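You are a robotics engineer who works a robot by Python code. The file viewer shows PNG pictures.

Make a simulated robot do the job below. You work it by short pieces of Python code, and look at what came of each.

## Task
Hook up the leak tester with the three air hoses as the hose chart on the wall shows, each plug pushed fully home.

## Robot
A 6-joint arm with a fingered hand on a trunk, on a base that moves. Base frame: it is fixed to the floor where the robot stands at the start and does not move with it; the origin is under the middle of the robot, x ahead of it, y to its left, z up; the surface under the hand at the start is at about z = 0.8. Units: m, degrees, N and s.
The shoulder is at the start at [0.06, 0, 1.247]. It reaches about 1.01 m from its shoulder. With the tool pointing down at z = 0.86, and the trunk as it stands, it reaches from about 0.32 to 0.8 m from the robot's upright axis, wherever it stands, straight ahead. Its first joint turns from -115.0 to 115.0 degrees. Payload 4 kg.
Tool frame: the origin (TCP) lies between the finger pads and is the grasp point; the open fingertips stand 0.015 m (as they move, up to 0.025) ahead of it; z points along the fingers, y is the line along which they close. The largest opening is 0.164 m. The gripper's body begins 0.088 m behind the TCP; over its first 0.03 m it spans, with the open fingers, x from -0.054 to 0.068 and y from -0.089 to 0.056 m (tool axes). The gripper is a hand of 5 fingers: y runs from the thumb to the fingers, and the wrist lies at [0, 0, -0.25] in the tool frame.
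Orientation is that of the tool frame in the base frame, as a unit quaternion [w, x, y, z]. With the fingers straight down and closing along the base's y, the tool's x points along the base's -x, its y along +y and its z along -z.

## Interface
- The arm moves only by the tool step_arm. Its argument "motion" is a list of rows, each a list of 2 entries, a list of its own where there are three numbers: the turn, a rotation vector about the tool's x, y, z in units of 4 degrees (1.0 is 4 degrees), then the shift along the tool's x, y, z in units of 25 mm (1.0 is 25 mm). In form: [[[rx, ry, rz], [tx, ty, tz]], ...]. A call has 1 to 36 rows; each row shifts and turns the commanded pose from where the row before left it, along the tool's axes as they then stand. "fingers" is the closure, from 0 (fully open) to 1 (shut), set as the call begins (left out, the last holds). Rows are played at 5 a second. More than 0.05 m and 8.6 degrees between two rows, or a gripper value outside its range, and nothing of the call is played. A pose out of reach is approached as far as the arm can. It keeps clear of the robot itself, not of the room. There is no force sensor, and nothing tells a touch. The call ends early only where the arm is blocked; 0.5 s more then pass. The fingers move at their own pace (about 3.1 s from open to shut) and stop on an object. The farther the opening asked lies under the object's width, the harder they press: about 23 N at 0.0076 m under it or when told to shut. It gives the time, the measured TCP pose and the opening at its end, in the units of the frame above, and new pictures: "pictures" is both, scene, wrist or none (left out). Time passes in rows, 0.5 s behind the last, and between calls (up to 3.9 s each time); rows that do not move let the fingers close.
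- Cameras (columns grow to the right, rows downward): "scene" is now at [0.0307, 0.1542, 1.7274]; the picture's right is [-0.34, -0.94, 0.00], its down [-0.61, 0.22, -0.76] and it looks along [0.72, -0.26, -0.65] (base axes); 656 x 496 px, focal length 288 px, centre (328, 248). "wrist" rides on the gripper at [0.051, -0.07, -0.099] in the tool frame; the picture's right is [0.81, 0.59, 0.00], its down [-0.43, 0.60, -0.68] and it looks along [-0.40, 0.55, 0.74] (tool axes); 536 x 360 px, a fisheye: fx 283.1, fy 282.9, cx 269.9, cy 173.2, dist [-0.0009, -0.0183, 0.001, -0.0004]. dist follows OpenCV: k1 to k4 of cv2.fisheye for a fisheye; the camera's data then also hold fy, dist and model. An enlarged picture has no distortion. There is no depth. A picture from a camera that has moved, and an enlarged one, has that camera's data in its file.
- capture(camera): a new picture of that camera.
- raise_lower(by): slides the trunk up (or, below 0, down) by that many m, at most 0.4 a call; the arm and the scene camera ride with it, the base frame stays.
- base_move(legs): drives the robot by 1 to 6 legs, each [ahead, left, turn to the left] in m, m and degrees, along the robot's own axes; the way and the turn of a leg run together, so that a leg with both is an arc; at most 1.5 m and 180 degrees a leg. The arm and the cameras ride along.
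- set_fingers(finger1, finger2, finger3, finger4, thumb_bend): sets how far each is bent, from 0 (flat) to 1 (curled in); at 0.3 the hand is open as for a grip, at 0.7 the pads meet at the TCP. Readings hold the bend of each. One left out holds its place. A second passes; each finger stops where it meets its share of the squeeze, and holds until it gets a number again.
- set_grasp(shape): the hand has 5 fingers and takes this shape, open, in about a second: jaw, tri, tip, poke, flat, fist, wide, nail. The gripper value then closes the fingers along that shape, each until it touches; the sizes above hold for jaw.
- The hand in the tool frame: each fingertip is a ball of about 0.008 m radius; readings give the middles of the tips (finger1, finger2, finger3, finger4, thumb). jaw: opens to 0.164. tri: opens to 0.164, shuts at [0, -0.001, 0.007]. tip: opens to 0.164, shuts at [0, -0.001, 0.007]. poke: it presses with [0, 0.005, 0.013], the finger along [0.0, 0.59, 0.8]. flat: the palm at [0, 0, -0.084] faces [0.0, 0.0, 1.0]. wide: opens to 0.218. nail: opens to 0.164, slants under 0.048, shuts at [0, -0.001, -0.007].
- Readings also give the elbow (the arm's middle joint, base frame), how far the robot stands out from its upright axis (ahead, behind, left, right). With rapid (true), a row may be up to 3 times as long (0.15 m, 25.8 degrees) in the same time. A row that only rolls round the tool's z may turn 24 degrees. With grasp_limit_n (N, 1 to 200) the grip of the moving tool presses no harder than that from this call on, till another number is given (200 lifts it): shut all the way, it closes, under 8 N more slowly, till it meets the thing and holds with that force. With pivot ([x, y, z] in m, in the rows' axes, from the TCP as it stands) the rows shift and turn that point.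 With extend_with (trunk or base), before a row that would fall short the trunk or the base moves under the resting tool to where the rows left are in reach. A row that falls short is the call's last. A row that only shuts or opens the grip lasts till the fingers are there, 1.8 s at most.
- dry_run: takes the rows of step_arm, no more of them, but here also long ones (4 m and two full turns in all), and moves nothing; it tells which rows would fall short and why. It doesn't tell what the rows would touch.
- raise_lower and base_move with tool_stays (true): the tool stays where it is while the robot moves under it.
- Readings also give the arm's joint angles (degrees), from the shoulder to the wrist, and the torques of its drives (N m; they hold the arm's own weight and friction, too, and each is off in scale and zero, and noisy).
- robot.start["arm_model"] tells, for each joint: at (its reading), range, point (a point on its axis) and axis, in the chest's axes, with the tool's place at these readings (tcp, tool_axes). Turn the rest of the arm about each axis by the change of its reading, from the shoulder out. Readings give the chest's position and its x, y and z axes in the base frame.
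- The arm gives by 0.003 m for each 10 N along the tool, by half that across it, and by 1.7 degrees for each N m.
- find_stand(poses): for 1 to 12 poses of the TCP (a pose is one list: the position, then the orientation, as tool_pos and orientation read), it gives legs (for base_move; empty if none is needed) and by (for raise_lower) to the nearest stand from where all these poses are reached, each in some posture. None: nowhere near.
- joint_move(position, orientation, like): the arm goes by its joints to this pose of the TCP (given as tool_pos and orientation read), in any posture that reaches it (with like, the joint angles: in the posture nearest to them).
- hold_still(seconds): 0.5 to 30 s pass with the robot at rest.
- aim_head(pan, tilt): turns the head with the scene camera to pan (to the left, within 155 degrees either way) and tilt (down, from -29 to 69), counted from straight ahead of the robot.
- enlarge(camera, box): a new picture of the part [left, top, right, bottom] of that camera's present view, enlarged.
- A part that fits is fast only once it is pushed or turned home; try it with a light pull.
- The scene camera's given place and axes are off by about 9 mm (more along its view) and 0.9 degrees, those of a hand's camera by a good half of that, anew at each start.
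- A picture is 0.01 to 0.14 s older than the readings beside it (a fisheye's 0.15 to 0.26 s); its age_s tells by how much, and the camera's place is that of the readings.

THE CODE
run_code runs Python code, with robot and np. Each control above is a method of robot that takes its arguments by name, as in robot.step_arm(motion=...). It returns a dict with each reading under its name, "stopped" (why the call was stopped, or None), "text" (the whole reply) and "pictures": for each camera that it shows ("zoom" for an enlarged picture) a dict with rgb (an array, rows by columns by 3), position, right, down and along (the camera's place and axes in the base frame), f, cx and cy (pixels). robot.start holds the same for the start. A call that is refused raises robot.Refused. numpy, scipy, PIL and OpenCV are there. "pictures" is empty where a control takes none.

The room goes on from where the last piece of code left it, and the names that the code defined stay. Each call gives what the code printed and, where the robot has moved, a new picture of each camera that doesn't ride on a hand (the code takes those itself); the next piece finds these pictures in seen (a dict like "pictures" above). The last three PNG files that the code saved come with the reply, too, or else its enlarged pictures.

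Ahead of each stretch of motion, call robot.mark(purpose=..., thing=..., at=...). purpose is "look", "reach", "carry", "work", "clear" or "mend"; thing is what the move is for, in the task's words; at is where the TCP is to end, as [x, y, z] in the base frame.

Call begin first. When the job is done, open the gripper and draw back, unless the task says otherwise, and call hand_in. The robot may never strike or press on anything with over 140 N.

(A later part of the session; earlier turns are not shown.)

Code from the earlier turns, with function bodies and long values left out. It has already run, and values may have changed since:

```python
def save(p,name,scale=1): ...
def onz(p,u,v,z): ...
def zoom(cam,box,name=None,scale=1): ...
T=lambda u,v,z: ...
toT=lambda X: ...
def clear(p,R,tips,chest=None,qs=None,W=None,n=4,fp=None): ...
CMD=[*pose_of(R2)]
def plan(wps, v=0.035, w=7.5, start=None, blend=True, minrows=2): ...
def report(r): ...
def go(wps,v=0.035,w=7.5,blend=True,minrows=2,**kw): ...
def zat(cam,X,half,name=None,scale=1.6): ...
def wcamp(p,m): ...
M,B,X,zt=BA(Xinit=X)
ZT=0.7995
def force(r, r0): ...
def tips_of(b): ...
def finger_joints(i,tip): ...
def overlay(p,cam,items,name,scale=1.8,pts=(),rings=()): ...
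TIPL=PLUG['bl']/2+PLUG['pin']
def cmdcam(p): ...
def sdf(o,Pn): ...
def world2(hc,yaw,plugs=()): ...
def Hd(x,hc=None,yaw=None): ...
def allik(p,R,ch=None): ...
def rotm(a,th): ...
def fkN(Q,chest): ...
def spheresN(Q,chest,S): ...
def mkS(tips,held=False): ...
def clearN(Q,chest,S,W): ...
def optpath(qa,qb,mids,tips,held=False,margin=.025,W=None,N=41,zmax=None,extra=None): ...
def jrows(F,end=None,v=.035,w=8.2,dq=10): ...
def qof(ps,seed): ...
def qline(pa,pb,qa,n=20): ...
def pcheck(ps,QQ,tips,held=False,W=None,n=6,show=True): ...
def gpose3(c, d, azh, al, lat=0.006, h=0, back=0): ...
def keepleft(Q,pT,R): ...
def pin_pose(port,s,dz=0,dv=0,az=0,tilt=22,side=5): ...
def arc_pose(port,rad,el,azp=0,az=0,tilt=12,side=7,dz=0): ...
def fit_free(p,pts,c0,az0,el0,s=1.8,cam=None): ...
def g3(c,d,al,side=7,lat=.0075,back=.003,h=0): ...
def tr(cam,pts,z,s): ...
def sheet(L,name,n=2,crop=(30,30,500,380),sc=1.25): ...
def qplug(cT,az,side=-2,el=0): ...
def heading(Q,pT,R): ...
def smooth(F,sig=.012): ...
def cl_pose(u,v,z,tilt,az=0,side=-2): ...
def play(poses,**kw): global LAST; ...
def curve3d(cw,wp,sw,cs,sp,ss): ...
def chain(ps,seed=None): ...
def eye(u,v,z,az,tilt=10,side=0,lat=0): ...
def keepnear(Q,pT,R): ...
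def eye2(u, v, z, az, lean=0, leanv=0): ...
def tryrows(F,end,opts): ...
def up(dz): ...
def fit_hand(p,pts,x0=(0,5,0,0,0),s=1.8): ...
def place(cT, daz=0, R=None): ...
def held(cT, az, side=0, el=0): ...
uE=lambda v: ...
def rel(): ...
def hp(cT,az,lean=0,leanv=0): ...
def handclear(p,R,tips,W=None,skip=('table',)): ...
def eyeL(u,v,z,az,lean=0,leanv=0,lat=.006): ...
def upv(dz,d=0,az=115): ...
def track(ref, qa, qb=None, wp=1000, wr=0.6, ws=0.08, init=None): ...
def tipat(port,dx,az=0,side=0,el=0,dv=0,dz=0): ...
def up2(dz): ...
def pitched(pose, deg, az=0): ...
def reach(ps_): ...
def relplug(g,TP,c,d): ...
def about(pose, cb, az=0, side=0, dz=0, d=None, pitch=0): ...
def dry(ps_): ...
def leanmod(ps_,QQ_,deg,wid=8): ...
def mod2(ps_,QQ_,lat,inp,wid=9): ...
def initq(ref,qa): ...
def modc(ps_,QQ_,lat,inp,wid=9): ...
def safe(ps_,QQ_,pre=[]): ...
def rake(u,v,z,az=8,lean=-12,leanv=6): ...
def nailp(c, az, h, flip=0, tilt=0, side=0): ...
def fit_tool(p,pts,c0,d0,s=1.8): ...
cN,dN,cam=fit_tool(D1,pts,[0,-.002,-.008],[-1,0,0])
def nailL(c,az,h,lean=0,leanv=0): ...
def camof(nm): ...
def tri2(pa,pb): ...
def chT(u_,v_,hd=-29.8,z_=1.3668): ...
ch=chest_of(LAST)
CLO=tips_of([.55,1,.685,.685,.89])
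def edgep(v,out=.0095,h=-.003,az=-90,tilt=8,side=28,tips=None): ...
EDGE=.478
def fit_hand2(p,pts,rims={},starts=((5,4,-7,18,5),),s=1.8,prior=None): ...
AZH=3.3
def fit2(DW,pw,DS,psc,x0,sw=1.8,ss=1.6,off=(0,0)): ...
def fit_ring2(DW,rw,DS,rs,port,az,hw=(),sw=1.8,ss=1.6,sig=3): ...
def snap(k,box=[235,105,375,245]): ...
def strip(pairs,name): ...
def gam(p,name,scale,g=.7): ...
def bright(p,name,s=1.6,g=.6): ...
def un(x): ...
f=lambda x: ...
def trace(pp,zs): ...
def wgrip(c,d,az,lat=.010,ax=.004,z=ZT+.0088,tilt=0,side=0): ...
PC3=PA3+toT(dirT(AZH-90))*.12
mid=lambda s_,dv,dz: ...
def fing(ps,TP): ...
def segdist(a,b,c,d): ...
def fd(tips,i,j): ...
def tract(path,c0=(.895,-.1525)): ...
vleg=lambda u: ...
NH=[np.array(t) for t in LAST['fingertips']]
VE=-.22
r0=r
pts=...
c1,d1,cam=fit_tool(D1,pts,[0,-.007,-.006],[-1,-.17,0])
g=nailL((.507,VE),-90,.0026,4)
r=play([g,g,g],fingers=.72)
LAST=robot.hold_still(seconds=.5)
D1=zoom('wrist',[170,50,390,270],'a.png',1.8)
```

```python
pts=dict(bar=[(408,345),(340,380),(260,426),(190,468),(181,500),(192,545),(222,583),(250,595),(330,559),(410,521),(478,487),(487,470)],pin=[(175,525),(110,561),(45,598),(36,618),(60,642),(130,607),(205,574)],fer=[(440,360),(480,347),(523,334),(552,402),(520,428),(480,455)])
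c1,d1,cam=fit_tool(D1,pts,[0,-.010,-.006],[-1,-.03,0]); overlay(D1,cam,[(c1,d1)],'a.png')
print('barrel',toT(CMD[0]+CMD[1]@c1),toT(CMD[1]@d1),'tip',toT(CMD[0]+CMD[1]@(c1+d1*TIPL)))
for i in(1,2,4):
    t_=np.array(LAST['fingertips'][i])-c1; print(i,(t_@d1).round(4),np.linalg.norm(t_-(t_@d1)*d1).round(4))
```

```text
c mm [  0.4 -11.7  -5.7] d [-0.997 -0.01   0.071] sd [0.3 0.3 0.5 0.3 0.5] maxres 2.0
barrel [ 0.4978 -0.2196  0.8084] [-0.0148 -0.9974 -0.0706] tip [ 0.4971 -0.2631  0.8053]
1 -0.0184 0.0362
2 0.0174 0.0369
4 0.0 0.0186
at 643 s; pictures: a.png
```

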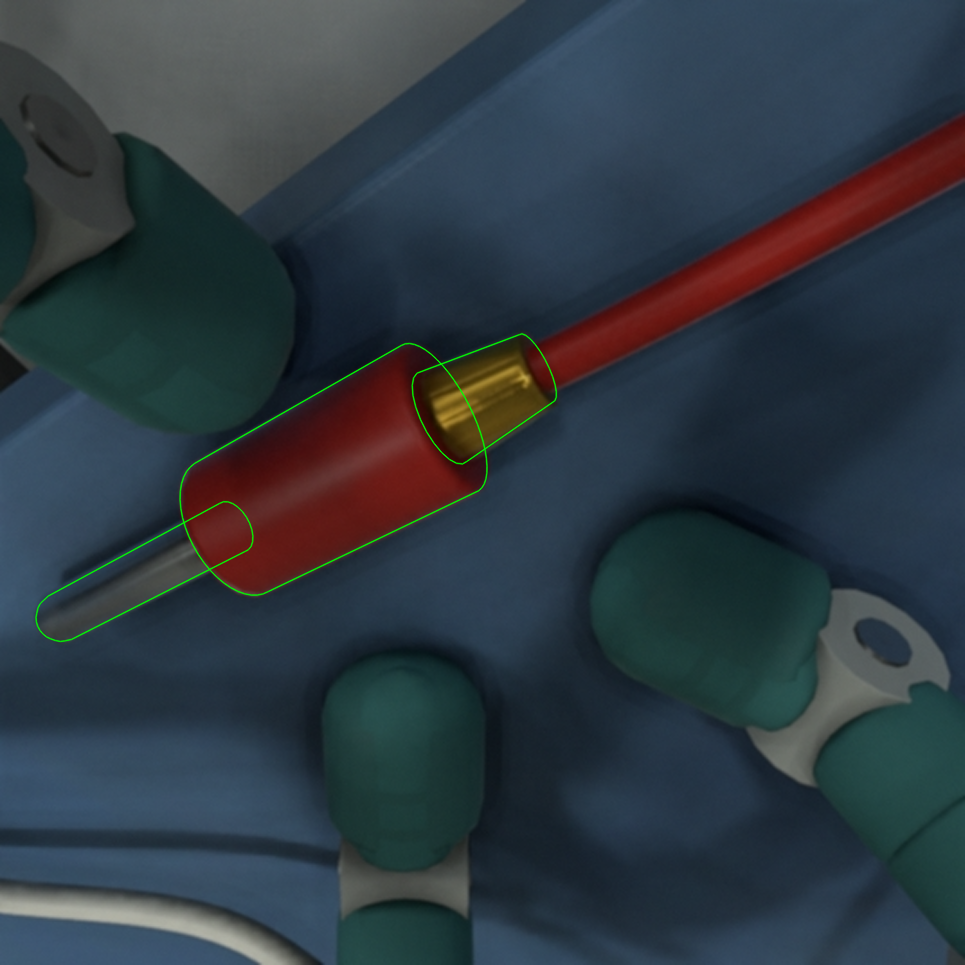

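```python
g=nailL((.4832,VE),-90,.0032,5)
robot.mark(purpose='carry',thing='red hose, free plug: slide it to the table edge',at=g[0].tolist())
print([toT(g[0]+g[1]@np.array(t)).round(4) for t in([.013,.0186,-.007],[0,-.023,-.0075])])
r=go([g],v=.005,fingers=.82); print(r['fingertips'])
g2=(g[0]+T(.003,0,.002),g[1])
r=play([g2,g2,g2])
D1=zoom('wrist',[170,50,390,270],'a.png',1.8)
```

```text
[array([ 0.5043, -0.207 ,  0.8079]), array([ 0.4629, -0.22  ,  0.812 ])]
t 644.7 stop None T [ 0.4854 -0.2206  0.8034] err(mm,T) [ 0.2 -0.6  0.9] rot [-0.3 -0.4 -0.1] w 0.0297 q [-26.5, 69.2, 0.0, 109.1, -9.3, 6.3, -1.8] tau [1.39, -22.04, 2.12, -1.92, 0.11, 0.24, -0.27]
[[0.1134, -0.038, -0.0114], [0.0135, 0.018, -0.0068], [-0.0126, 0.018, -0.0067], [-0.1107, -0.0365, -0.009], [-0.0002, -0.023, -0.0075]]
t 645.8 stop None T [ 0.4879 -0.2208  0.8039] err(mm,T) [-0.3 -0.8 -0.6] rot [-0.3 -0.4 -0.1] w 0.0297 q [-26.8, 69.0, 0.0, 108.8, -8.6, 6.7, -2.3] tau [0.89, -22.17, 2.01, -2.43, 0.04, 0.38, -0.22]
at 646 s; pictures: scene, a.png
```

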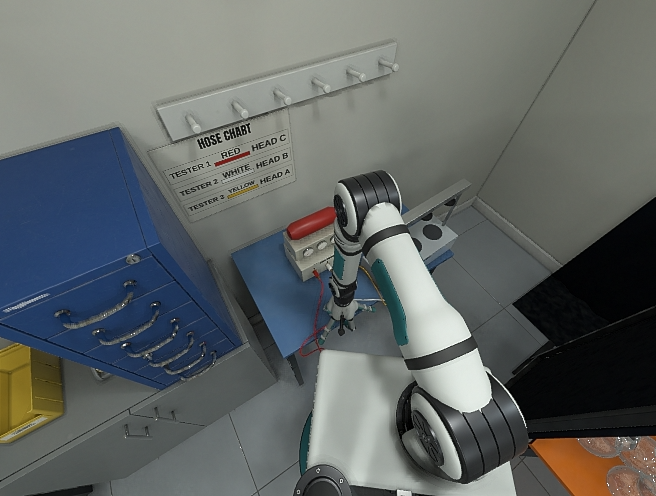

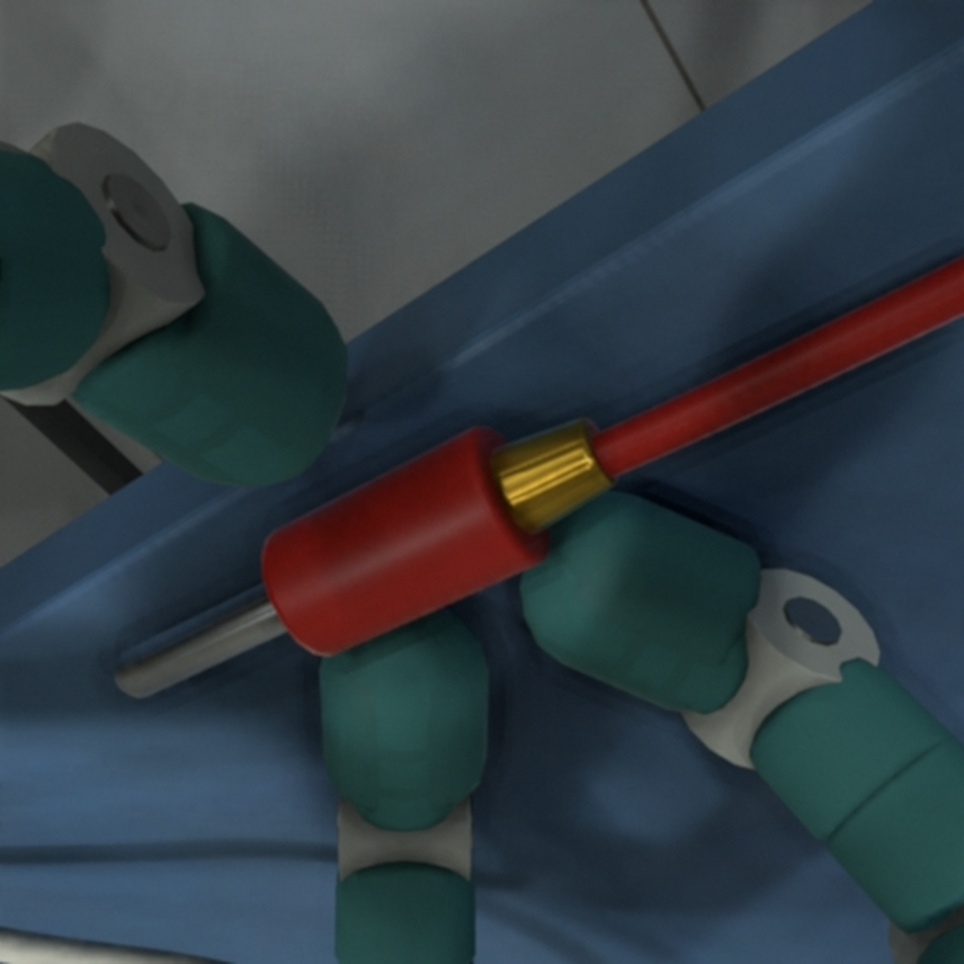

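```python
pts=dict(bar=[(478,428),(410,462),(340,498),(272,533),(262,565),(272,605),(300,643),(328,657),(400,627),(470,595),(540,562),(549,545)],pin=[(255,590),(190,622),(125,655),(115,675),(135,698),(210,666),(282,632)],fer=[(505,447),(545,432),(583,420),(611,485),(578,509),(540,532)])
c1,d1,cam=fit_tool(D1,pts,[0,0,-.005],[-1,-.08,0])
cRb=CMD[0]+CMD[1]@c1; dRb=CMD[1]@d1
print('barrel',toT(cRb),toT(dRb),'tip',toT(cRb+dRb*TIPL))
for i in(1,2,4):
    t_=np.array(LAST['fingertips'][i])-c1; print(i,(t_@d1).round(4),np.linalg.norm(t_-(t_@d1)*d1).round(4))
cw=cmdcam(D1); o=lambda p_,z_: toT(onz(cw,*((np.array(p_)+.5)/1.8-.5),z_))[:2].round(4).tolist()
print('edge',[o(p_,ZT+.0008) for p_ in[(20,622),(130,555),(460,357),(650,235),(900,85)]])
```

```text
c mm [-0.1  1.2 -4.6] d [-0.999 -0.013  0.051] sd [0.3 0.4 0.5 0.4 0.5] maxres 1.3
barrel [ 0.4897 -0.2201  0.809 ] [-0.0176 -0.9986 -0.0496] tip [ 0.489  -0.2637  0.8069]
1 -0.0135 0.0173
2 0.0121 0.0172
4 0.0002 0.0243
edge [[0.4778, -0.2732], [0.4778, -0.2533], [0.4782, -0.2051], [0.4776, -0.1828], [0.4779, -0.1587]]
at 646 s; pictures: none, as the robot has not moved
```

```python
vR=toT(cRb)[1]
gE=edgep(vR+.002); hovE=(gE[0]+T(-.004,0,.03),gE[1])
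p0_=tuple(CMD); rise=plan([(p0_[0]+T(.002,0,.02),p0_[1]),nailL((.487,VE),-95,.055,5)],v=.016)
Qr=chain(rise); print(Qr[-1].round(0))
ref=plan([eye(.478,-.218,.862,-35,tilt=3,side=8),eye(.472,-.218,.85,-70,tilt=6,side=20),hovE],v=.02,w=8,start=rise[-1])
qa=Qr[-1]; print(allik(*hovE))
qb=qof(hovE,[-25,65,0,125,10,-35,80]); 
init=np.linspace(qa,qb,len(ref)+1)[1:]
ps,QQ=track(ref,qa,qb,init=init); print(QQ[::2].round(0))
ok=pcheck(rise+ps,np.r_[Qr,QQ],CLO)
```

```text
[-27.  61.   0. 114.  -5.  10.  -1.]
[array([-29.,  71.,   0., 130.,   5., -50.,  97.])]
max pos err mm 0.1 max rot err 3.8
[[-27.  61.   0. 115. -10.   9.   6.]
 [-27.  60.   0. 118. -19.   3.  28.]
 [-25.  59.   0. 122. -30.  -4.  53.]
 [-22.  58.   0. 124. -34. -10.  69.]
 [-21.  59.   0. 127. -27. -18.  75.]
 [-20.  61.   0. 129. -17. -28.  80.]
 [-23.  65.   0. 131.  -7. -39.  87.]
 [-27.  70.   0. 130.   2. -48.  95.]]
21 rows [('f3/table', (-6, 0)), ('palm/plug1', (121, 0)), ('f3/plug2', (126, 0)), ('palm/head', (135, 0)), ('palm/postL', (142, 2)), ('palm/tlow', (146, 0))]
qmin [-29.  58.   0. 109. -34. -50.  -5.] qmax [-20.  71.   0. 131.   5.  10.  97.]
[[0.489, -0.22, 0.81], [0.489, -0.22, 0.849], [0.487, -0.22, 0.857], [0.481, -0.219, 0.863], [0.476, -0.219, 0.867], [0.471, -0.218, 0.859], [0.469, -0.217, 0.844]]
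every row is in reach
at 646 s; pictures: scene
```

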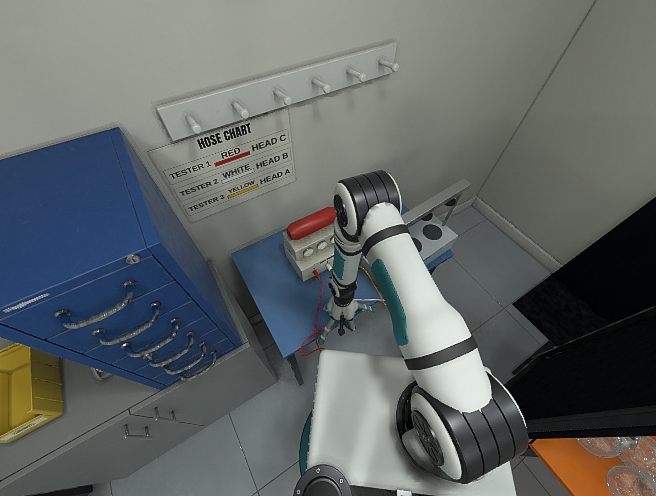

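```python
robot.mark(purpose='reach',thing='red hose, free plug: deep grip at the table edge',at=gE[0].tolist())
r=play(rise,grasp_limit_n=200)
LAST=robot.set_fingers(finger1=.53,finger2=1.0,finger3=.53,finger4=.53,thumb_bend=.5); print(LAST['bend'])
ps2=safe(ps,QQ)
if ps2:
    r=play(ps2); print(r['bend'])
    LAST=robot.set_fingers(thumb_bend=.88,finger1=.55,finger3=.62,finger4=.62); print(LAST['bend'],LAST['fingertips'])
    D1=zoom('wrist',[170,20,390,240]); overlay(D1,cmdcam(D1),[(cRb,dRb)],'a.png',pts=[T(EDGE,v_,ZT+.001) for v_ in np.arange(-.30,-.15,.01)])
```

```text
t 647.3 stop None T [ 0.4879 -0.2211  0.8541] err(mm,T) [-1.1 -1.  -0.2] rot [-0.3 -0.1  0.2] w 0.0297 q [-26.8, 61.0, 0.0, 114.3, -7.2, 9.4, 1.2] tau [1.61, -21.9, 1.92, -2.13, 0.07, 0.28, -0.28]
[0.35, 0.87, 0.54, 0.31, 0.41]
crossing (2, [0.5, 0.75, 1, 1.5])
t 652.4 stop None T [ 0.4687 -0.2176  0.8368] err(mm,T) [-0.3 -0.6 -0.1] rot [ 0.1 -0.1  0.2] w 0.0393 q [-28.1, 70.5, 0.0, 130.4, 4.3, -50.0, 96.6] tau [1.07, -18.81, 2.0, 0.87, 0.05, -0.39, -0.24]
[0.53, 1.0, 0.53, 0.53, 0.5]
[0.55, 1.0, 0.62, 0.62, 0.68] [[0.0368, -0.0124, 0.0058], [-0.0115, -0.0174, -0.0469], [-0.0138, 0.0199, 0.0063], [-0.0231, -0.0081, 0.007], [0.0002, -0.0011, -0.0023]]
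at 654 s; pictures: scene, a.png
```

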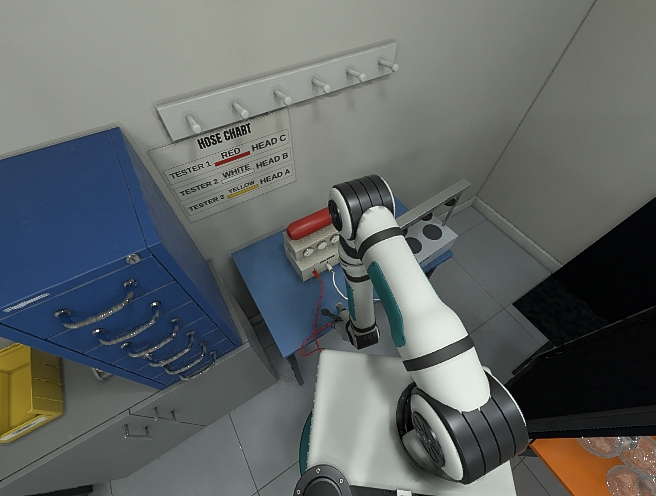

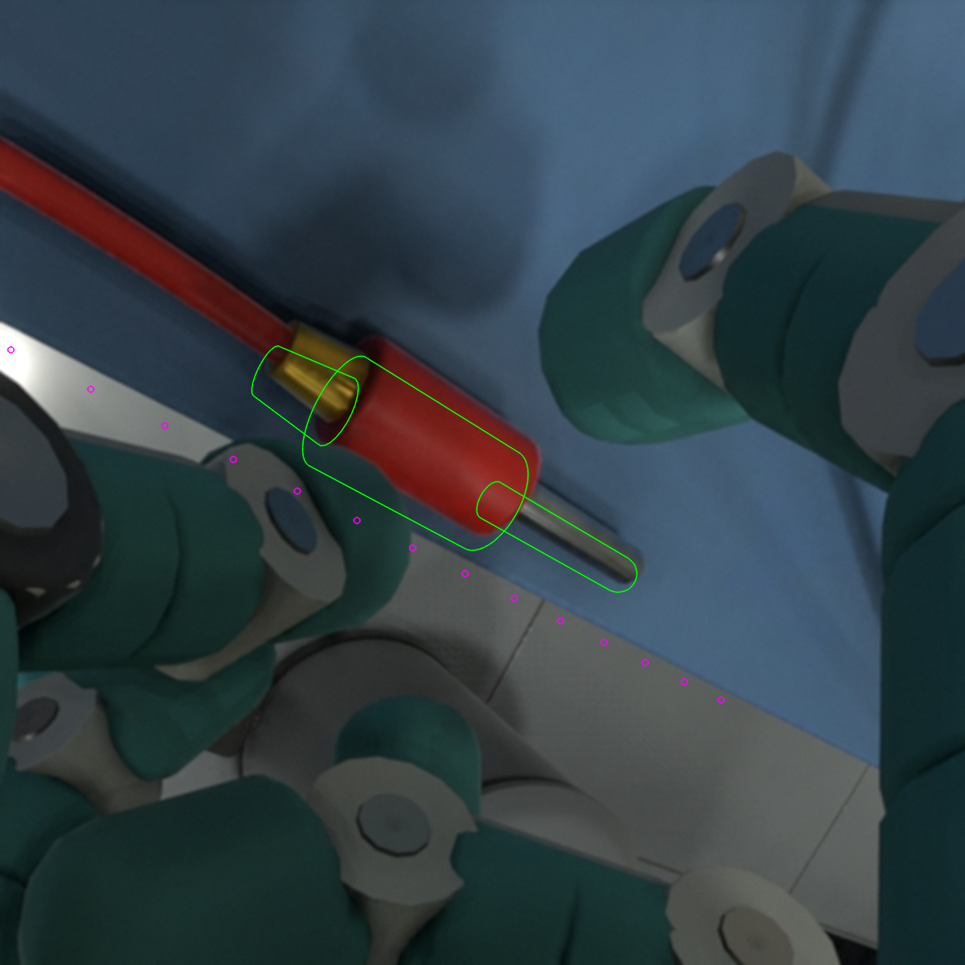

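```python
LAST=robot.hold_still(seconds=.5); print(LAST['bend'])
LAST=robot.set_fingers(finger3=.69,finger4=.69); print(LAST['bend'],LAST['fingertips'])
D1=zoom('wrist',[170,20,390,240]); gam(D1,'a.png',1.8)
```

```text
[0.55, 1.0, 0.62, 0.62, 0.8]
[0.55, 1.0, 0.68, 0.68, 0.85] [[0.0368, -0.0124, 0.0058], [-0.0141, -0.0148, -0.0473], [-0.0062, 0.0089, 0.0073], [-0.0108, -0.0043, 0.0071], [0.0, 0.0163, -0.0158]]
at 655 s; pictures: scene, a.png
```

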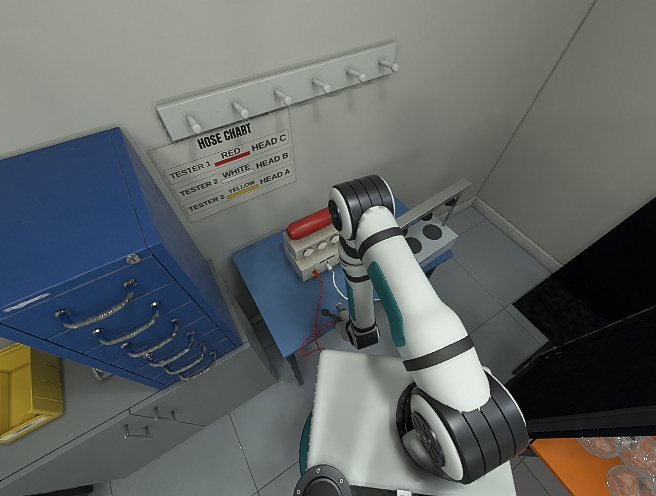

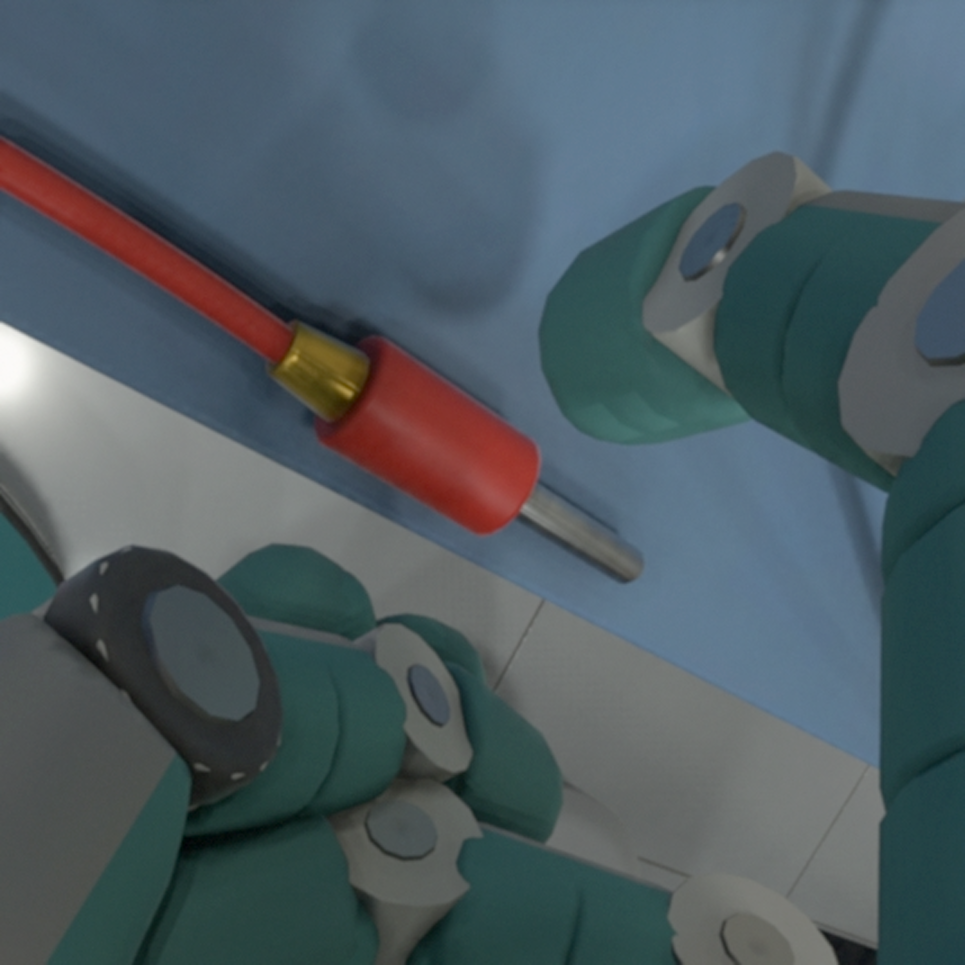

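```python
pts=dict(bar=[(380,337),(440,377),(490,411),(533,442),(541,465),(528,500),(503,527),(482,534),(420,500),(360,466),(322,443),(315,425)],pin=[(545,486),(590,516),(635,547),(644,565),(628,582),(575,550),(522,517)],fer=[(300,323),(330,335),(360,350),(274,377),(298,398),(322,417)])
cF,dF=fit_free(D1,pts,cRb,-91,0); print(toT(cF),toT(dF))
cw=cmdcam(D1); zt=toT(cF)[2]-.00775
o=lambda p_,z_: toT(onz(cw,*((np.array(p_)+.5)/1.8-.5),z_))[:2].round(4).tolist()
print('table z',zt-ZT,'edge',[o(p_,zt-.001) for p_ in[(5,323),(200,421),(400,525),(545,600),(870,765)]])
TPc=[np.array(t) for t in LAST['fingertips']]
gE=edgep(toT(cF)[1]+.002,out=.0075,tips=TPc)
print([toT(gE[0]+gE[1]@TPc[i]).round(4).tolist() for i in(0,2,3)], toT(gE[0]+gE[1]@np.array(tips_of([.655]*5)[0])).round(4))
```

```text
du,dv,dz,az,el [  2.9  -0.2   0.7 -92.2  -3.4] sd [0.1 0.5 1.  0.2 0.9] maxres 1.7
[ 0.4927 -0.2203  0.8097] [-0.0376 -0.9976 -0.0587]
table z 0.002499121527668402 edge [[0.4805, -0.1683], [0.4806, -0.1938], [0.4802, -0.2263], [0.4799, -0.2551], [0.4795, -0.3447]]
[[0.5119, -0.2182, 0.8201], [0.4702, -0.2253, 0.7973], [0.4708, -0.2114, 0.7957]] [ 0.4935 -0.2187  0.8096]
at 655 s; pictures: none, as the robot has not moved
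```

```python
gE=edgep(toT(cF)[1]+.0015,out=.0075,h=-.002,tips=TPc); r0=LAST
r=go([gE],v=.007); print(force(r,r0))
LAST=robot.set_fingers(finger1=.662); print(LAST['bend'],LAST['fingertips'])
LAST=robot.hold_still(seconds=.7); print(LAST['bend'],LAST['fingertips']); report(LAST); print(force(LAST,r0))
D1=zoom('wrist',[205,85,365,245],'a.png',1.8)
```

```text
t 657.0 stop None T [ 0.4739 -0.2197  0.8088] err(mm,T) [-1.  -1.4  0.8] rot [-0.1 -0.   0.3] w 0.0365 q [-28.2, 75.1, 0.0, 125.7, 4.4, -50.0, 96.5] tau [1.07, -19.39, 2.12, 1.08, 0.15, -0.53, -0.21]
[0.2 0.2 0.4]
[0.63, 1.0, 0.68, 0.68, 0.85] [[0.0185, -0.0058, 0.0083], [-0.0133, -0.0162, -0.0484], [-0.0062, 0.0089, 0.0073], [-0.0116, -0.004, 0.0074], [-0.0006, 0.0159, -0.0168]]
[0.68, 1.0, 0.68, 0.68, 0.87] [[0.0127, -0.0045, 0.0054], [-0.0127, -0.016, -0.0465], [-0.0062, 0.0089, 0.0073], [-0.0116, -0.004, 0.0074], [-0.0006, 0.0159, -0.0168]]
t 659.1 stop None T [ 0.4741 -0.2197  0.809 ] err(mm,T) [-0.8 -1.5  1. ] rot [-0.1 -0.   0.3] w 0.018 q [-28.2, 75.1, 0.0, 125.7, 4.4, -50.0, 96.5] tau [1.17, -19.18, 2.04, 1.24, 0.15, -0.52, -0.23]
[-0.   0.2  0.6]
at 659 s; pictures: scene, a.png
```

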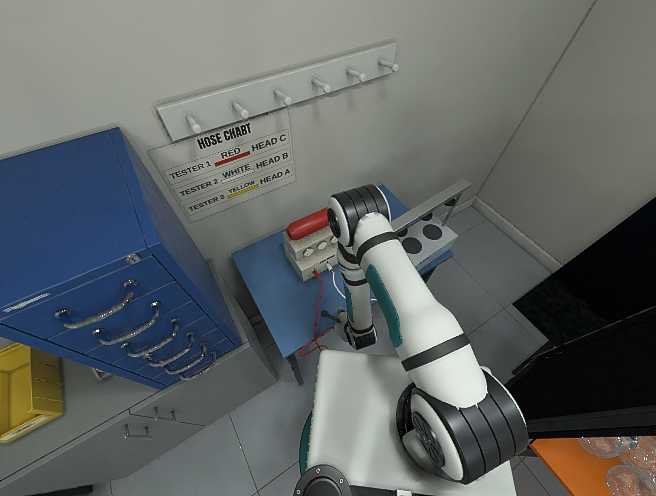

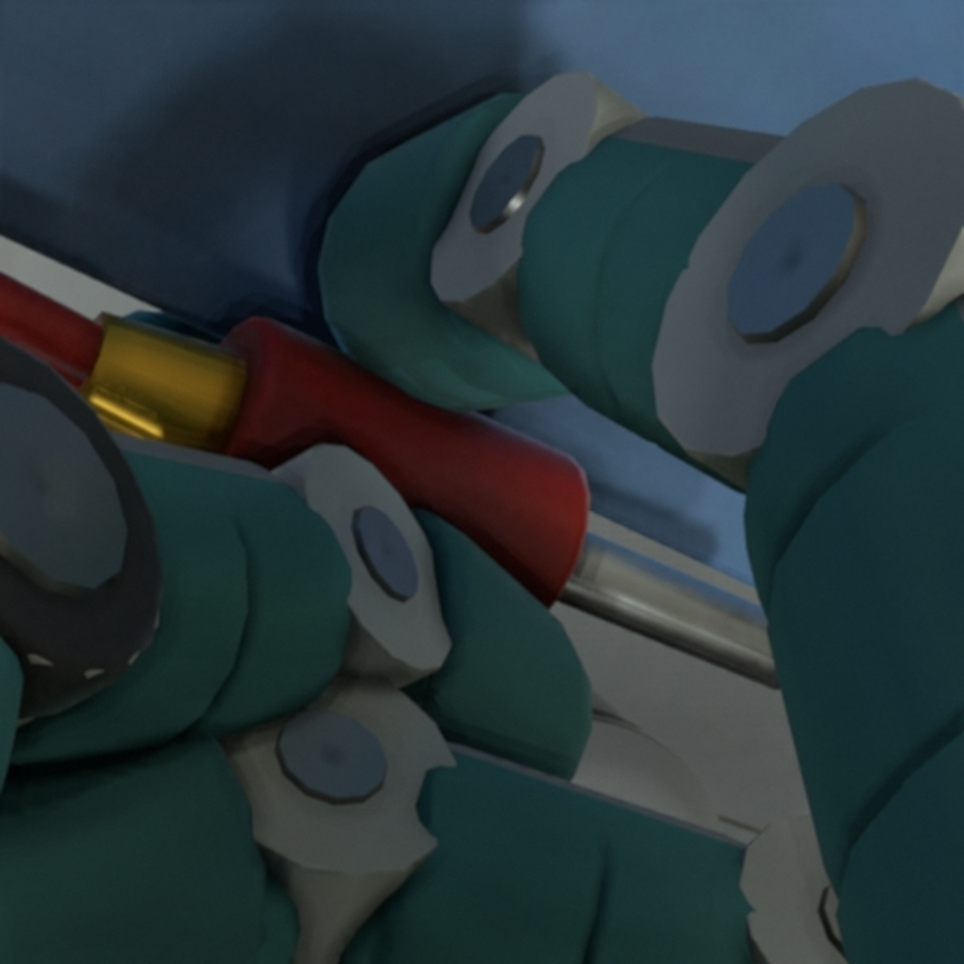

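```python
pts=dict(bar=[(255,317),(290,327),(335,347),(225,338),(490,421),(560,453),(583,475),(588,510),(577,560),(555,600)],pin=[(595,534),(680,574),(755,610),(565,603),(660,641),(770,686)],fer=[(105,313),(160,328),(215,343)])
cH,dH,cam=fit_hand2(D1,pts,dict(fbase=[(245,375),(238,420)],fend=[(101,350),(88,385)]),starts=[(2,2,-9,10,-3),(2,4,-5,10,0)]); rel(); overlay(D1,cam,[(cH,dH)],'a.png')
print('barrel',toT(CMD[0]+CMD[1]@cH),toT(CMD[1]@dH))
for i in(0,2,3,4):
    J=finger_joints(i,LAST['fingertips'][i]); best=[]
    for a_,b_ in zip(J[1:],J[2:]):
        ss=np.linspace(0,1,21); Pp=a_+np.outer(ss,b_-a_)-cH; ax=np.clip(Pp@dH,-.0135,.0135); dd=np.linalg.norm(Pp-np.outer(ax,dH),axis=1); best.append((float(round(dd.min()*1000,1)),float(round(ss[dd.argmin()],2)),float(round((Pp@dH)[dd.argmin()]*1000,1))))
    print(i,best)
```

```text
[ 1.5  3.1 -9.1  4.9  2.7] cost 7.1
[ 1.5  3.1 -9.1  4.9  2.7] cost 7.1
maxres 3.2
0 axial -0.7 lat 10.4 out 7.8 dist 13.0
2 axial 5.3 lat -12.0 out 9.2 dist 15.1
3 axial -8.6 lat -12.5 out 10.5 dist 16.3
4 axial 11.7 lat -9.2 out -15.5 dist 18.1
barrel [ 0.4765 -0.2194  0.8117] [ 0.0168 -0.9975  0.0693]
0 [(27.5, 1.0, -1.0), (13.0, 1.0, -0.7)]
2 [(25.4, 1.0, 11.7), (15.1, 0.95, 5.6)]
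3 [(25.1, 1.0, -19.1), (16.3, 0.95, -9.1)]
4 [(18.5, 1.0, -8.7), (17.8, 0.6, 3.6)]
at 659 s; pictures: a.png
```

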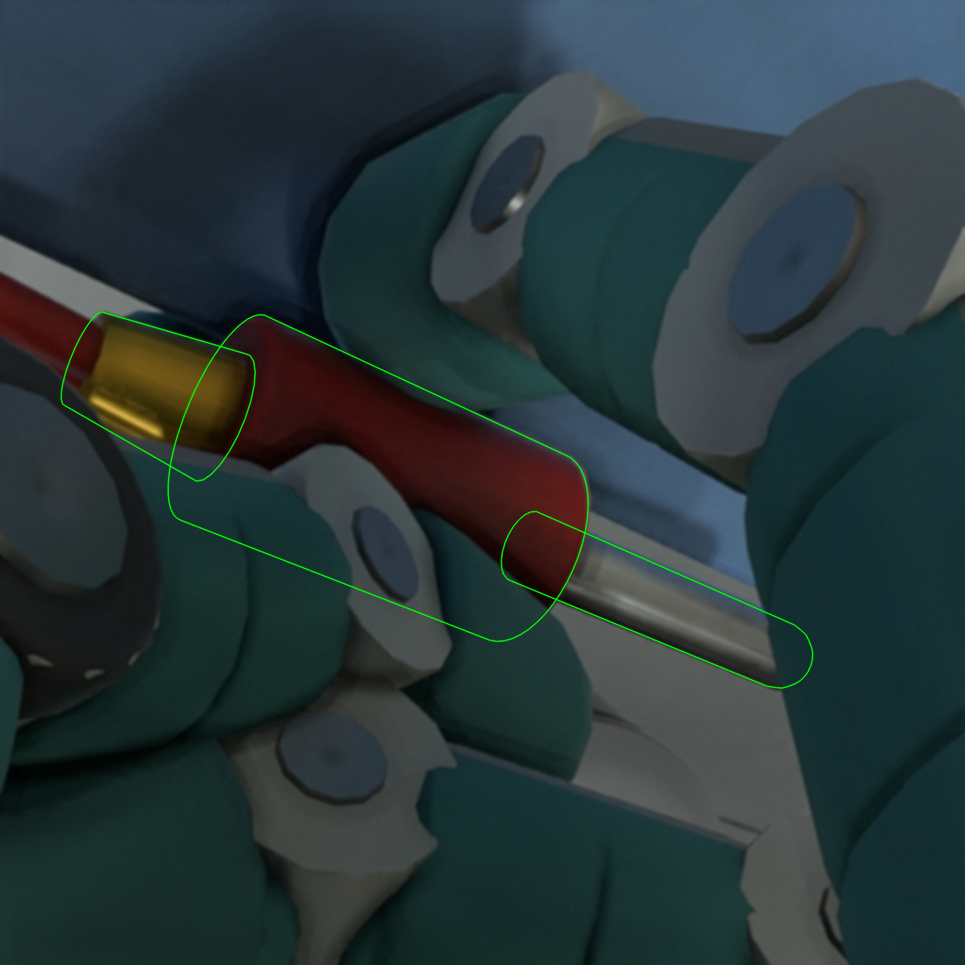

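```python
LAST=robot.set_fingers(finger1=.685); print(LAST['bend'],LAST['fingertips'])
robot.mark(purpose='carry',thing='red hose plug to test head port C',at=T(*(PC3-[.055,0,-.005])).tolist())
g=(CMD[0]+T(-.008,-.003,.022),CMD[1])
r=play(plan([g],v=.008)+[g]); print(r['bend'],r['fingertips'])
D1=zoom('wrist',[205,85,365,245]); overlay(D1,wcamp(D1,M['wrist']),[(cH,dH)],'a.png')
DS=zat('scene',T(.50,-.14,.80),55,'b.png',1.6)
```

```text
[0.66, 1.0, 0.68, 0.68, 0.84] [[0.015, -0.004, 0.0067], [-0.0136, -0.0159, -0.0475], [-0.0062, 0.0089, 0.0073], [-0.0116, -0.004, 0.0074], [-0.0001, 0.0158, -0.0182]]
t 663.5 stop None T [ 0.4675 -0.2217  0.8308] err(mm,T) [ 0.6 -0.4  0.8] rot [-0.1 -0.   0.3] w 0.0202 q [-27.1, 71.7, 0.0, 129.6, 3.7, -50.5, 96.1] tau [1.13, -18.32, 2.14, 1.29, 0.2, -0.55, -0.24]
[0.67, 1.0, 0.68, 0.68, 0.88] [[0.0117, -0.0047, 0.0073], [-0.0136, -0.0159, -0.0475], [-0.0062, 0.0089, 0.0073], [-0.0099, -0.0046, 0.0075], [0.0002, 0.0168, -0.0169]]
at 664 s; pictures: scene, a.png, b.png
```

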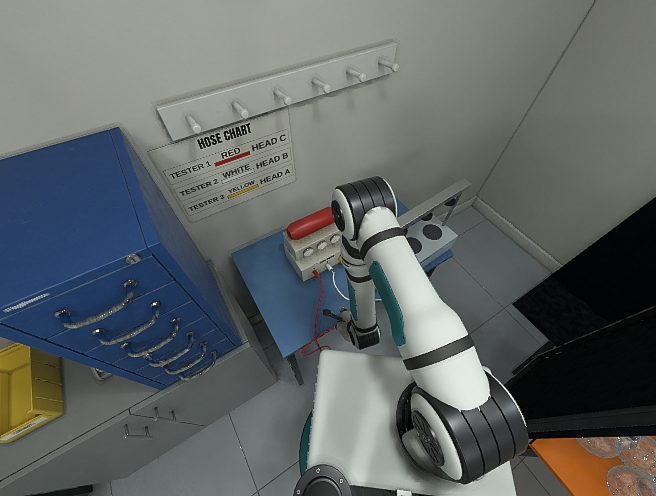

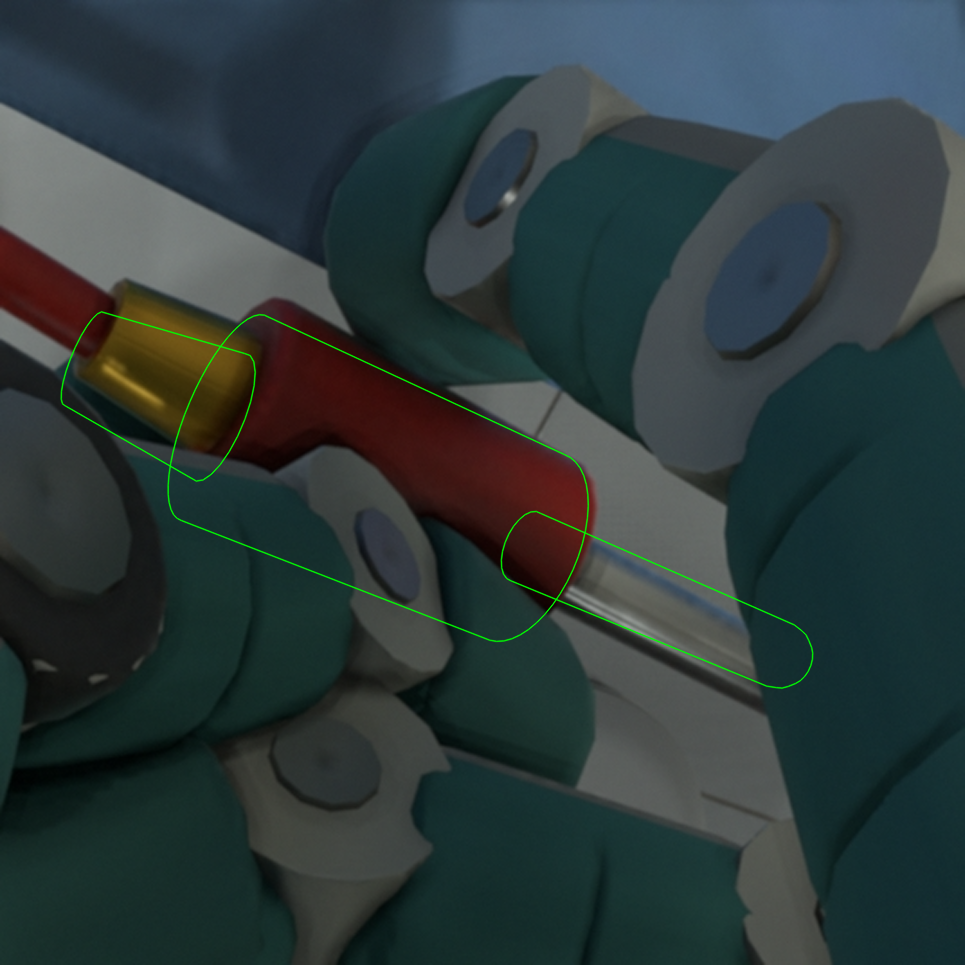

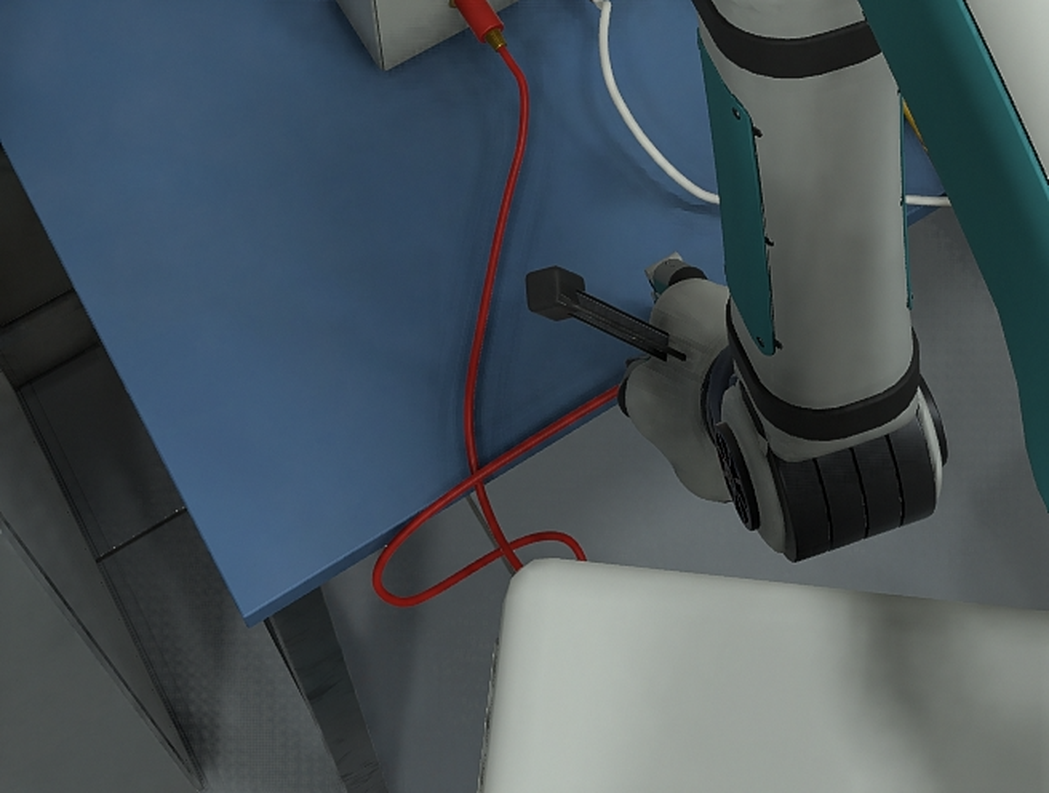

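```python
pts=dict(bar=[(275,297),(300,310),(350,341),(245,318),(450,393),(520,435),(575,462),(593,490),(594,525),(580,565),(560,600)],pin=[(600,543),(680,591),(745,630),(560,607),(660,659),(765,713)],fer=[(125,280),(180,305),(230,328),(80,385),(130,416),(180,446)])
cH,dH,cam=fit_hand2(D1,pts,dict(fbase=[(260,362),(243,410)],fend=[(116,315),(98,350)]),starts=[(2,3,-9,3,-3),(2,4,-7,8,0)]); rel(); overlay(D1,cam,[(cH,dH)],'a.png')
HT=[np.array(t) for t in LAST['fingertips']]; HT[1]=np.array([-.0133,-.0162,-.0484])
for el in(0,4):
  for dx in(0,.008,.012): print(el,dx,allik(*tipat(PC3,dx,AZH,0,el=el)),clear(*tipat(PC3,dx,AZH,0,el=el),HT,n=3)[2])
print(allik(*pin_pose(PC3,.04,az=AZH,side=0)))
```

```text
[ 1.2  4.2 -9.7  1.5  0.7] cost 14.5
[ 1.2  4.2 -9.7  1.5  0.7] cost 14.5
maxres 3.6
0 axial -1.7 lat 8.4 out 10.2 dist 13.2
2 axial 5.4 lat -12.9 out 10.0 dist 16.4
3 axial -8.5 lat -12.1 out 10.6 dist 16.1
4 axial 14.3 lat -9.4 out -14.4 dist 17.2
0 0 [array([ 15.,  71.,   0.,  86.,   4.,  22., -41.])] [('f2/head', 5), ('f3/head', 14), ('f1/plugB', 19)]
0 0.008 [array([ 14.,  72.,   0.,  85.,   3.,  22., -40.])] [('f2/head', -2), ('f3/head', 6), ('f5/head', 15)]
0 0.012 [array([ 14.,  72.,   0.,  85.,   3.,  23., -39.])] [('f2/head', -4), ('f3/head', 2), ('f5/head', 11)]
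4 0 [array([ 17.,  71.,   0.,  88.,  15.,  19., -53.])] [('f2/head', 9), ('f3/head', 17), ('f1/plugB', 17)]
4 0.008 [array([ 16.,  71.,   0.,  87.,  14.,  19., -52.])] [('f2/head', 1), ('f3/head', 9), ('f5/head', 16)]
4 0.012 [array([ 16.,  72.,   0.,  87.,  14.,  19., -51.])] [('f2/head', -2), ('f3/head', 5), ('f5/head', 12)]
[array([  23.,   70.,    0.,   95., -105.,  -21.,   79.]), array([  23.,   70.,    0.,   95.,   75.,   21., -101.])]
at 664 s; pictures: a.png
```

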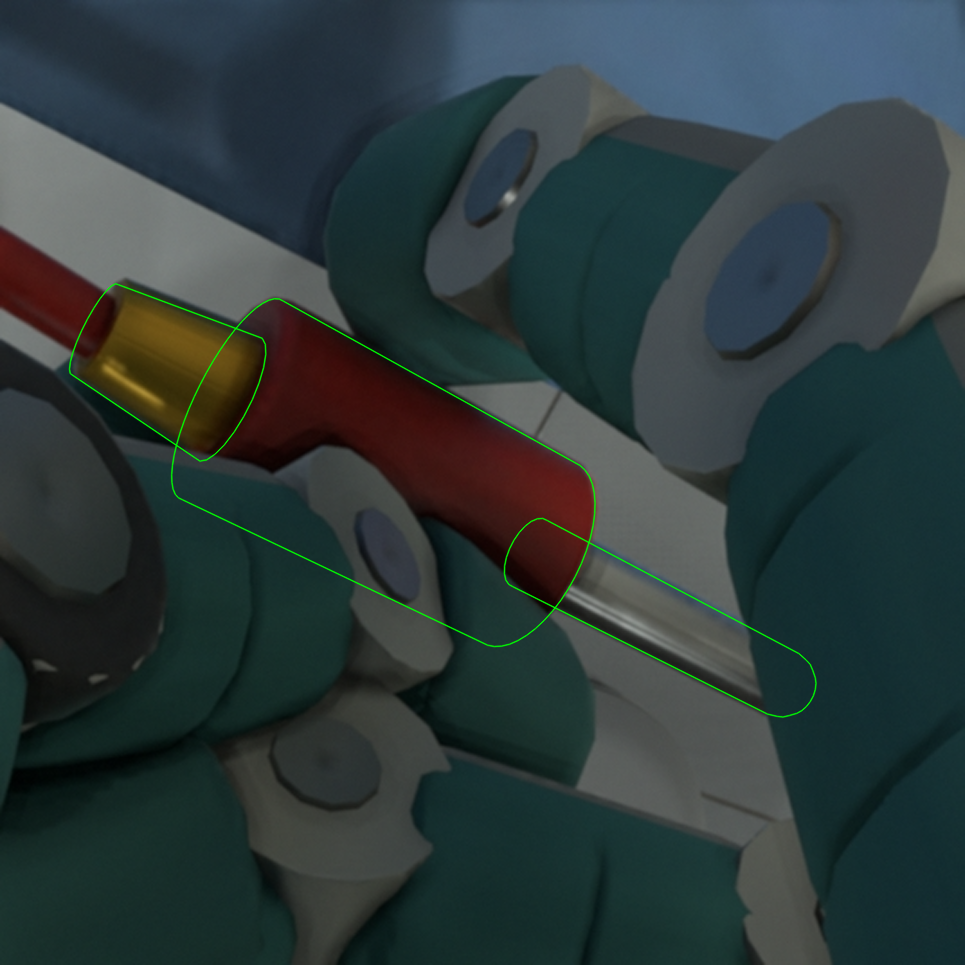

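```python
pre=tipat(PC3,-.018,AZH,0,dz=.003,el=3)
wps=[held((.43,-.27,.875),-82,18,el=3),held((.385,-.38,.915),-55,4,el=3),held((.375,-.49,.905),-22,-2,el=3),held((.405,-.566,.87),0,0,el=3),pre]
ref=plan(wps,v=.019,w=6.5); qa=np.array(LAST['joint angles']); qb=qof(pre,[17,71,0,88,15,19,-53]); print(len(ref),qb.round(0))
init=np.linspace(qa,qb,len(ref)+1)[1:]
ps,QQ=track(ref,qa,qb,init=init); print(QQ[::2].round(0))
ok=pcheck(ps,QQ,HT,held=True)
ps2=safe(ps,QQ)
```

```text
26 [ 18.  70.   0.  90.  13.  18. -52.]
max pos err mm 0.0 max rot err 1.8
[[-26.  71.   0. 130.   2. -49.  95.]
 [-19.  66.   0. 133.  -4. -43.  90.]
 [-11.  61.   0. 134. -12. -33.  84.]
 [ -4.  57.   0. 134. -17. -25.  76.]
 [  1.  54.   0. 133. -22. -17.  68.]
 [  4.  51.   0. 131. -23. -10.  58.]
 [  8.  50.   0. 128. -19.  -5.  42.]
 [ 11.  52.   0. 124. -11.  -1.  19.]
 [ 14.  53.   0. 119.  -1.   3.  -5.]
 [ 17.  56.   0. 113.   8.   7. -26.]
 [ 19.  60.   0. 105.  12.  12. -41.]
 [ 20.  65.   0.  96.  13.  17. -51.]
 [ 18.  69.   0.  91.  13.  18. -52.]]
26 rows [('f4/table', (19, 0)), ('plug/head', (20, 25)), ('f1/plugB', (27, 25)), ('f2/discB', (66, 25)), ('f1/plugA', (72, 15)), ('f2/discA', (77, 25))]
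qmin [-26.  50.   0.  90. -23. -49. -52.] qmax [ 20.  71.   0. 134.  13.  18.  95.]
[[0.464, -0.225, 0.833], [0.437, -0.257, 0.86], [0.414, -0.302, 0.883], [0.394, -0.35, 0.9], [0.38, -0.402, 0.91], [0.375, -0.457, 0.905], [0.379, -0.51, 0.895], [0.399, -0.557, 0.873], [0.426, -0.572, 0.841]]
every row is in reach
crossing (0, [0, 1.5])
at 664 s; pictures: scene
```

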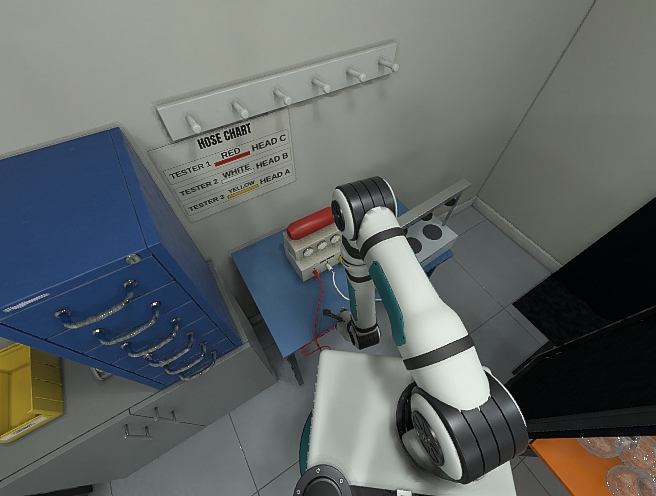

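```python
wps=[held((.44,-.262,.87),-87,10,el=2),held((.405,-.335,.905),-75,-15,el=0),held((.378,-.43,.915),-45,-12,el=-6),held((.378,-.51,.90),-17,-5,el=-4),held((.405,-.566,.868),0,0,el=1),pre]
ref=plan(wps,v=.019,w=7.0); print(len(ref))
init=np.linspace(qa,qb,len(ref)+1)[1:]
for i in range(len(ref)): s_=(i+1)/len(ref); init[i][5]=np.interp(s_,[0,.35,1],[qa[5],10,qb[5]])
ps,QQ=track(ref,qa,qb,init=init); print(QQ[:,4:].round(0).tolist())
ok=pcheck(ps,QQ,HT,held=True)
ps2=safe(ps,QQ)
```

```text
26
max pos err mm 0.1 max rot err 3.6
[[3.0, -47.0, 95.0], [1.0, -41.0, 93.0], [-0.0, -33.0, 91.0], [-3.0, -23.0, 89.0], [-8.0, -14.0, 89.0], [-15.0, -4.0, 91.0], [-24.0, 4.0, 96.0], [-30.0, 12.0, 100.0], [-34.0, 17.0, 101.0], [-37.0, 19.0, 97.0], [-39.0, 19.0, 91.0], [-40.0, 18.0, 83.0], [-40.0, 18.0, 75.0], [-40.0, 18.0, 67.0], [-39.0, 18.0, 57.0], [-37.0, 16.0, 47.0], [-34.0, 15.0, 35.0], [-29.0, 14.0, 21.0], [-23.0, 14.0, 7.0], [-15.0, 14.0, -7.0], [-7.0, 15.0, -20.0], [-1.0, 16.0, -32.0], [4.0, 18.0, -42.0], [9.0, 18.0, -47.0], [11.0, 18.0, -50.0], [13.0, 18.0, -52.0]]
26 rows [('f4/table', (20, 0)), ('plug/head', (20, 25)), ('f1/plugB', (27, 25)), ('f2/discB', (66, 25)), ('wrist/bar', (69, 11)), ('plug/plugA', (70, 12))]
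qmin [-26.  53.   0.  90. -40. -47. -52.] qmax [ 19.  70.   0. 131.  13.  19. 101.]
[[0.464, -0.225, 0.833], [0.439, -0.257, 0.862], [0.416, -0.302, 0.887], [0.396, -0.35, 0.905], [0.382, -0.403, 0.91], [0.374, -0.457, 0.908], [0.376, -0.512, 0.897], [0.397, -0.557, 0.873], [0.426, -0.572, 0.841]]
every row is in reach
crossing (0, [0, 0.25, 0.5, 0.75, 1])
at 664 s; pictures: scene
```

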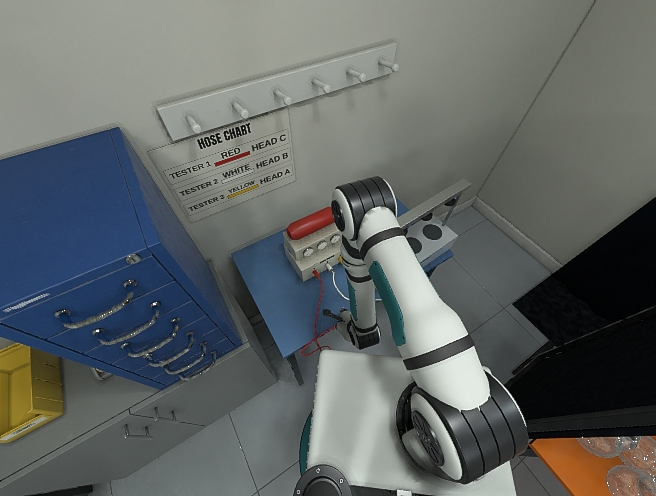

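```python
r0=LAST
r=play(ps2[:14]); print(r['bend'],r['fingertips'])
D1=zoom('wrist',[205,85,365,245]); overlay(D1,wcamp(D1,M['wrist']),[(cH,dH)],'a.png')
pw=robot.capture(camera='wrist')['pictures']['wrist']; save(pw,'c.png',2)
DS2=zat('scene',T(.48,-.26,.80),60,'b.png',1.6)
```

```text
t 667.1 stop None T [ 0.3765 -0.4207  0.9124] err(mm,T) [-0.2  0.4  0.4] rot [ 0.  -0.2 -0. ] w 0.0223 q [1.6, 52.3, 0.0, 119.4, -40.7, 17.9, 66.9] tau [1.66, -21.11, 2.17, -3.08, 0.06, 0.53, -0.25]
[0.68, 1.0, 0.68, 0.68, 0.89] [[0.0113, -0.0048, 0.007], [-0.0139, -0.0148, -0.0504], [-0.0062, 0.0089, 0.0073], [-0.0099, -0.0046, 0.0075], [0.0002, 0.0193, -0.0211]]
at 668 s; pictures: scene, a.png, c.png, b.png
```

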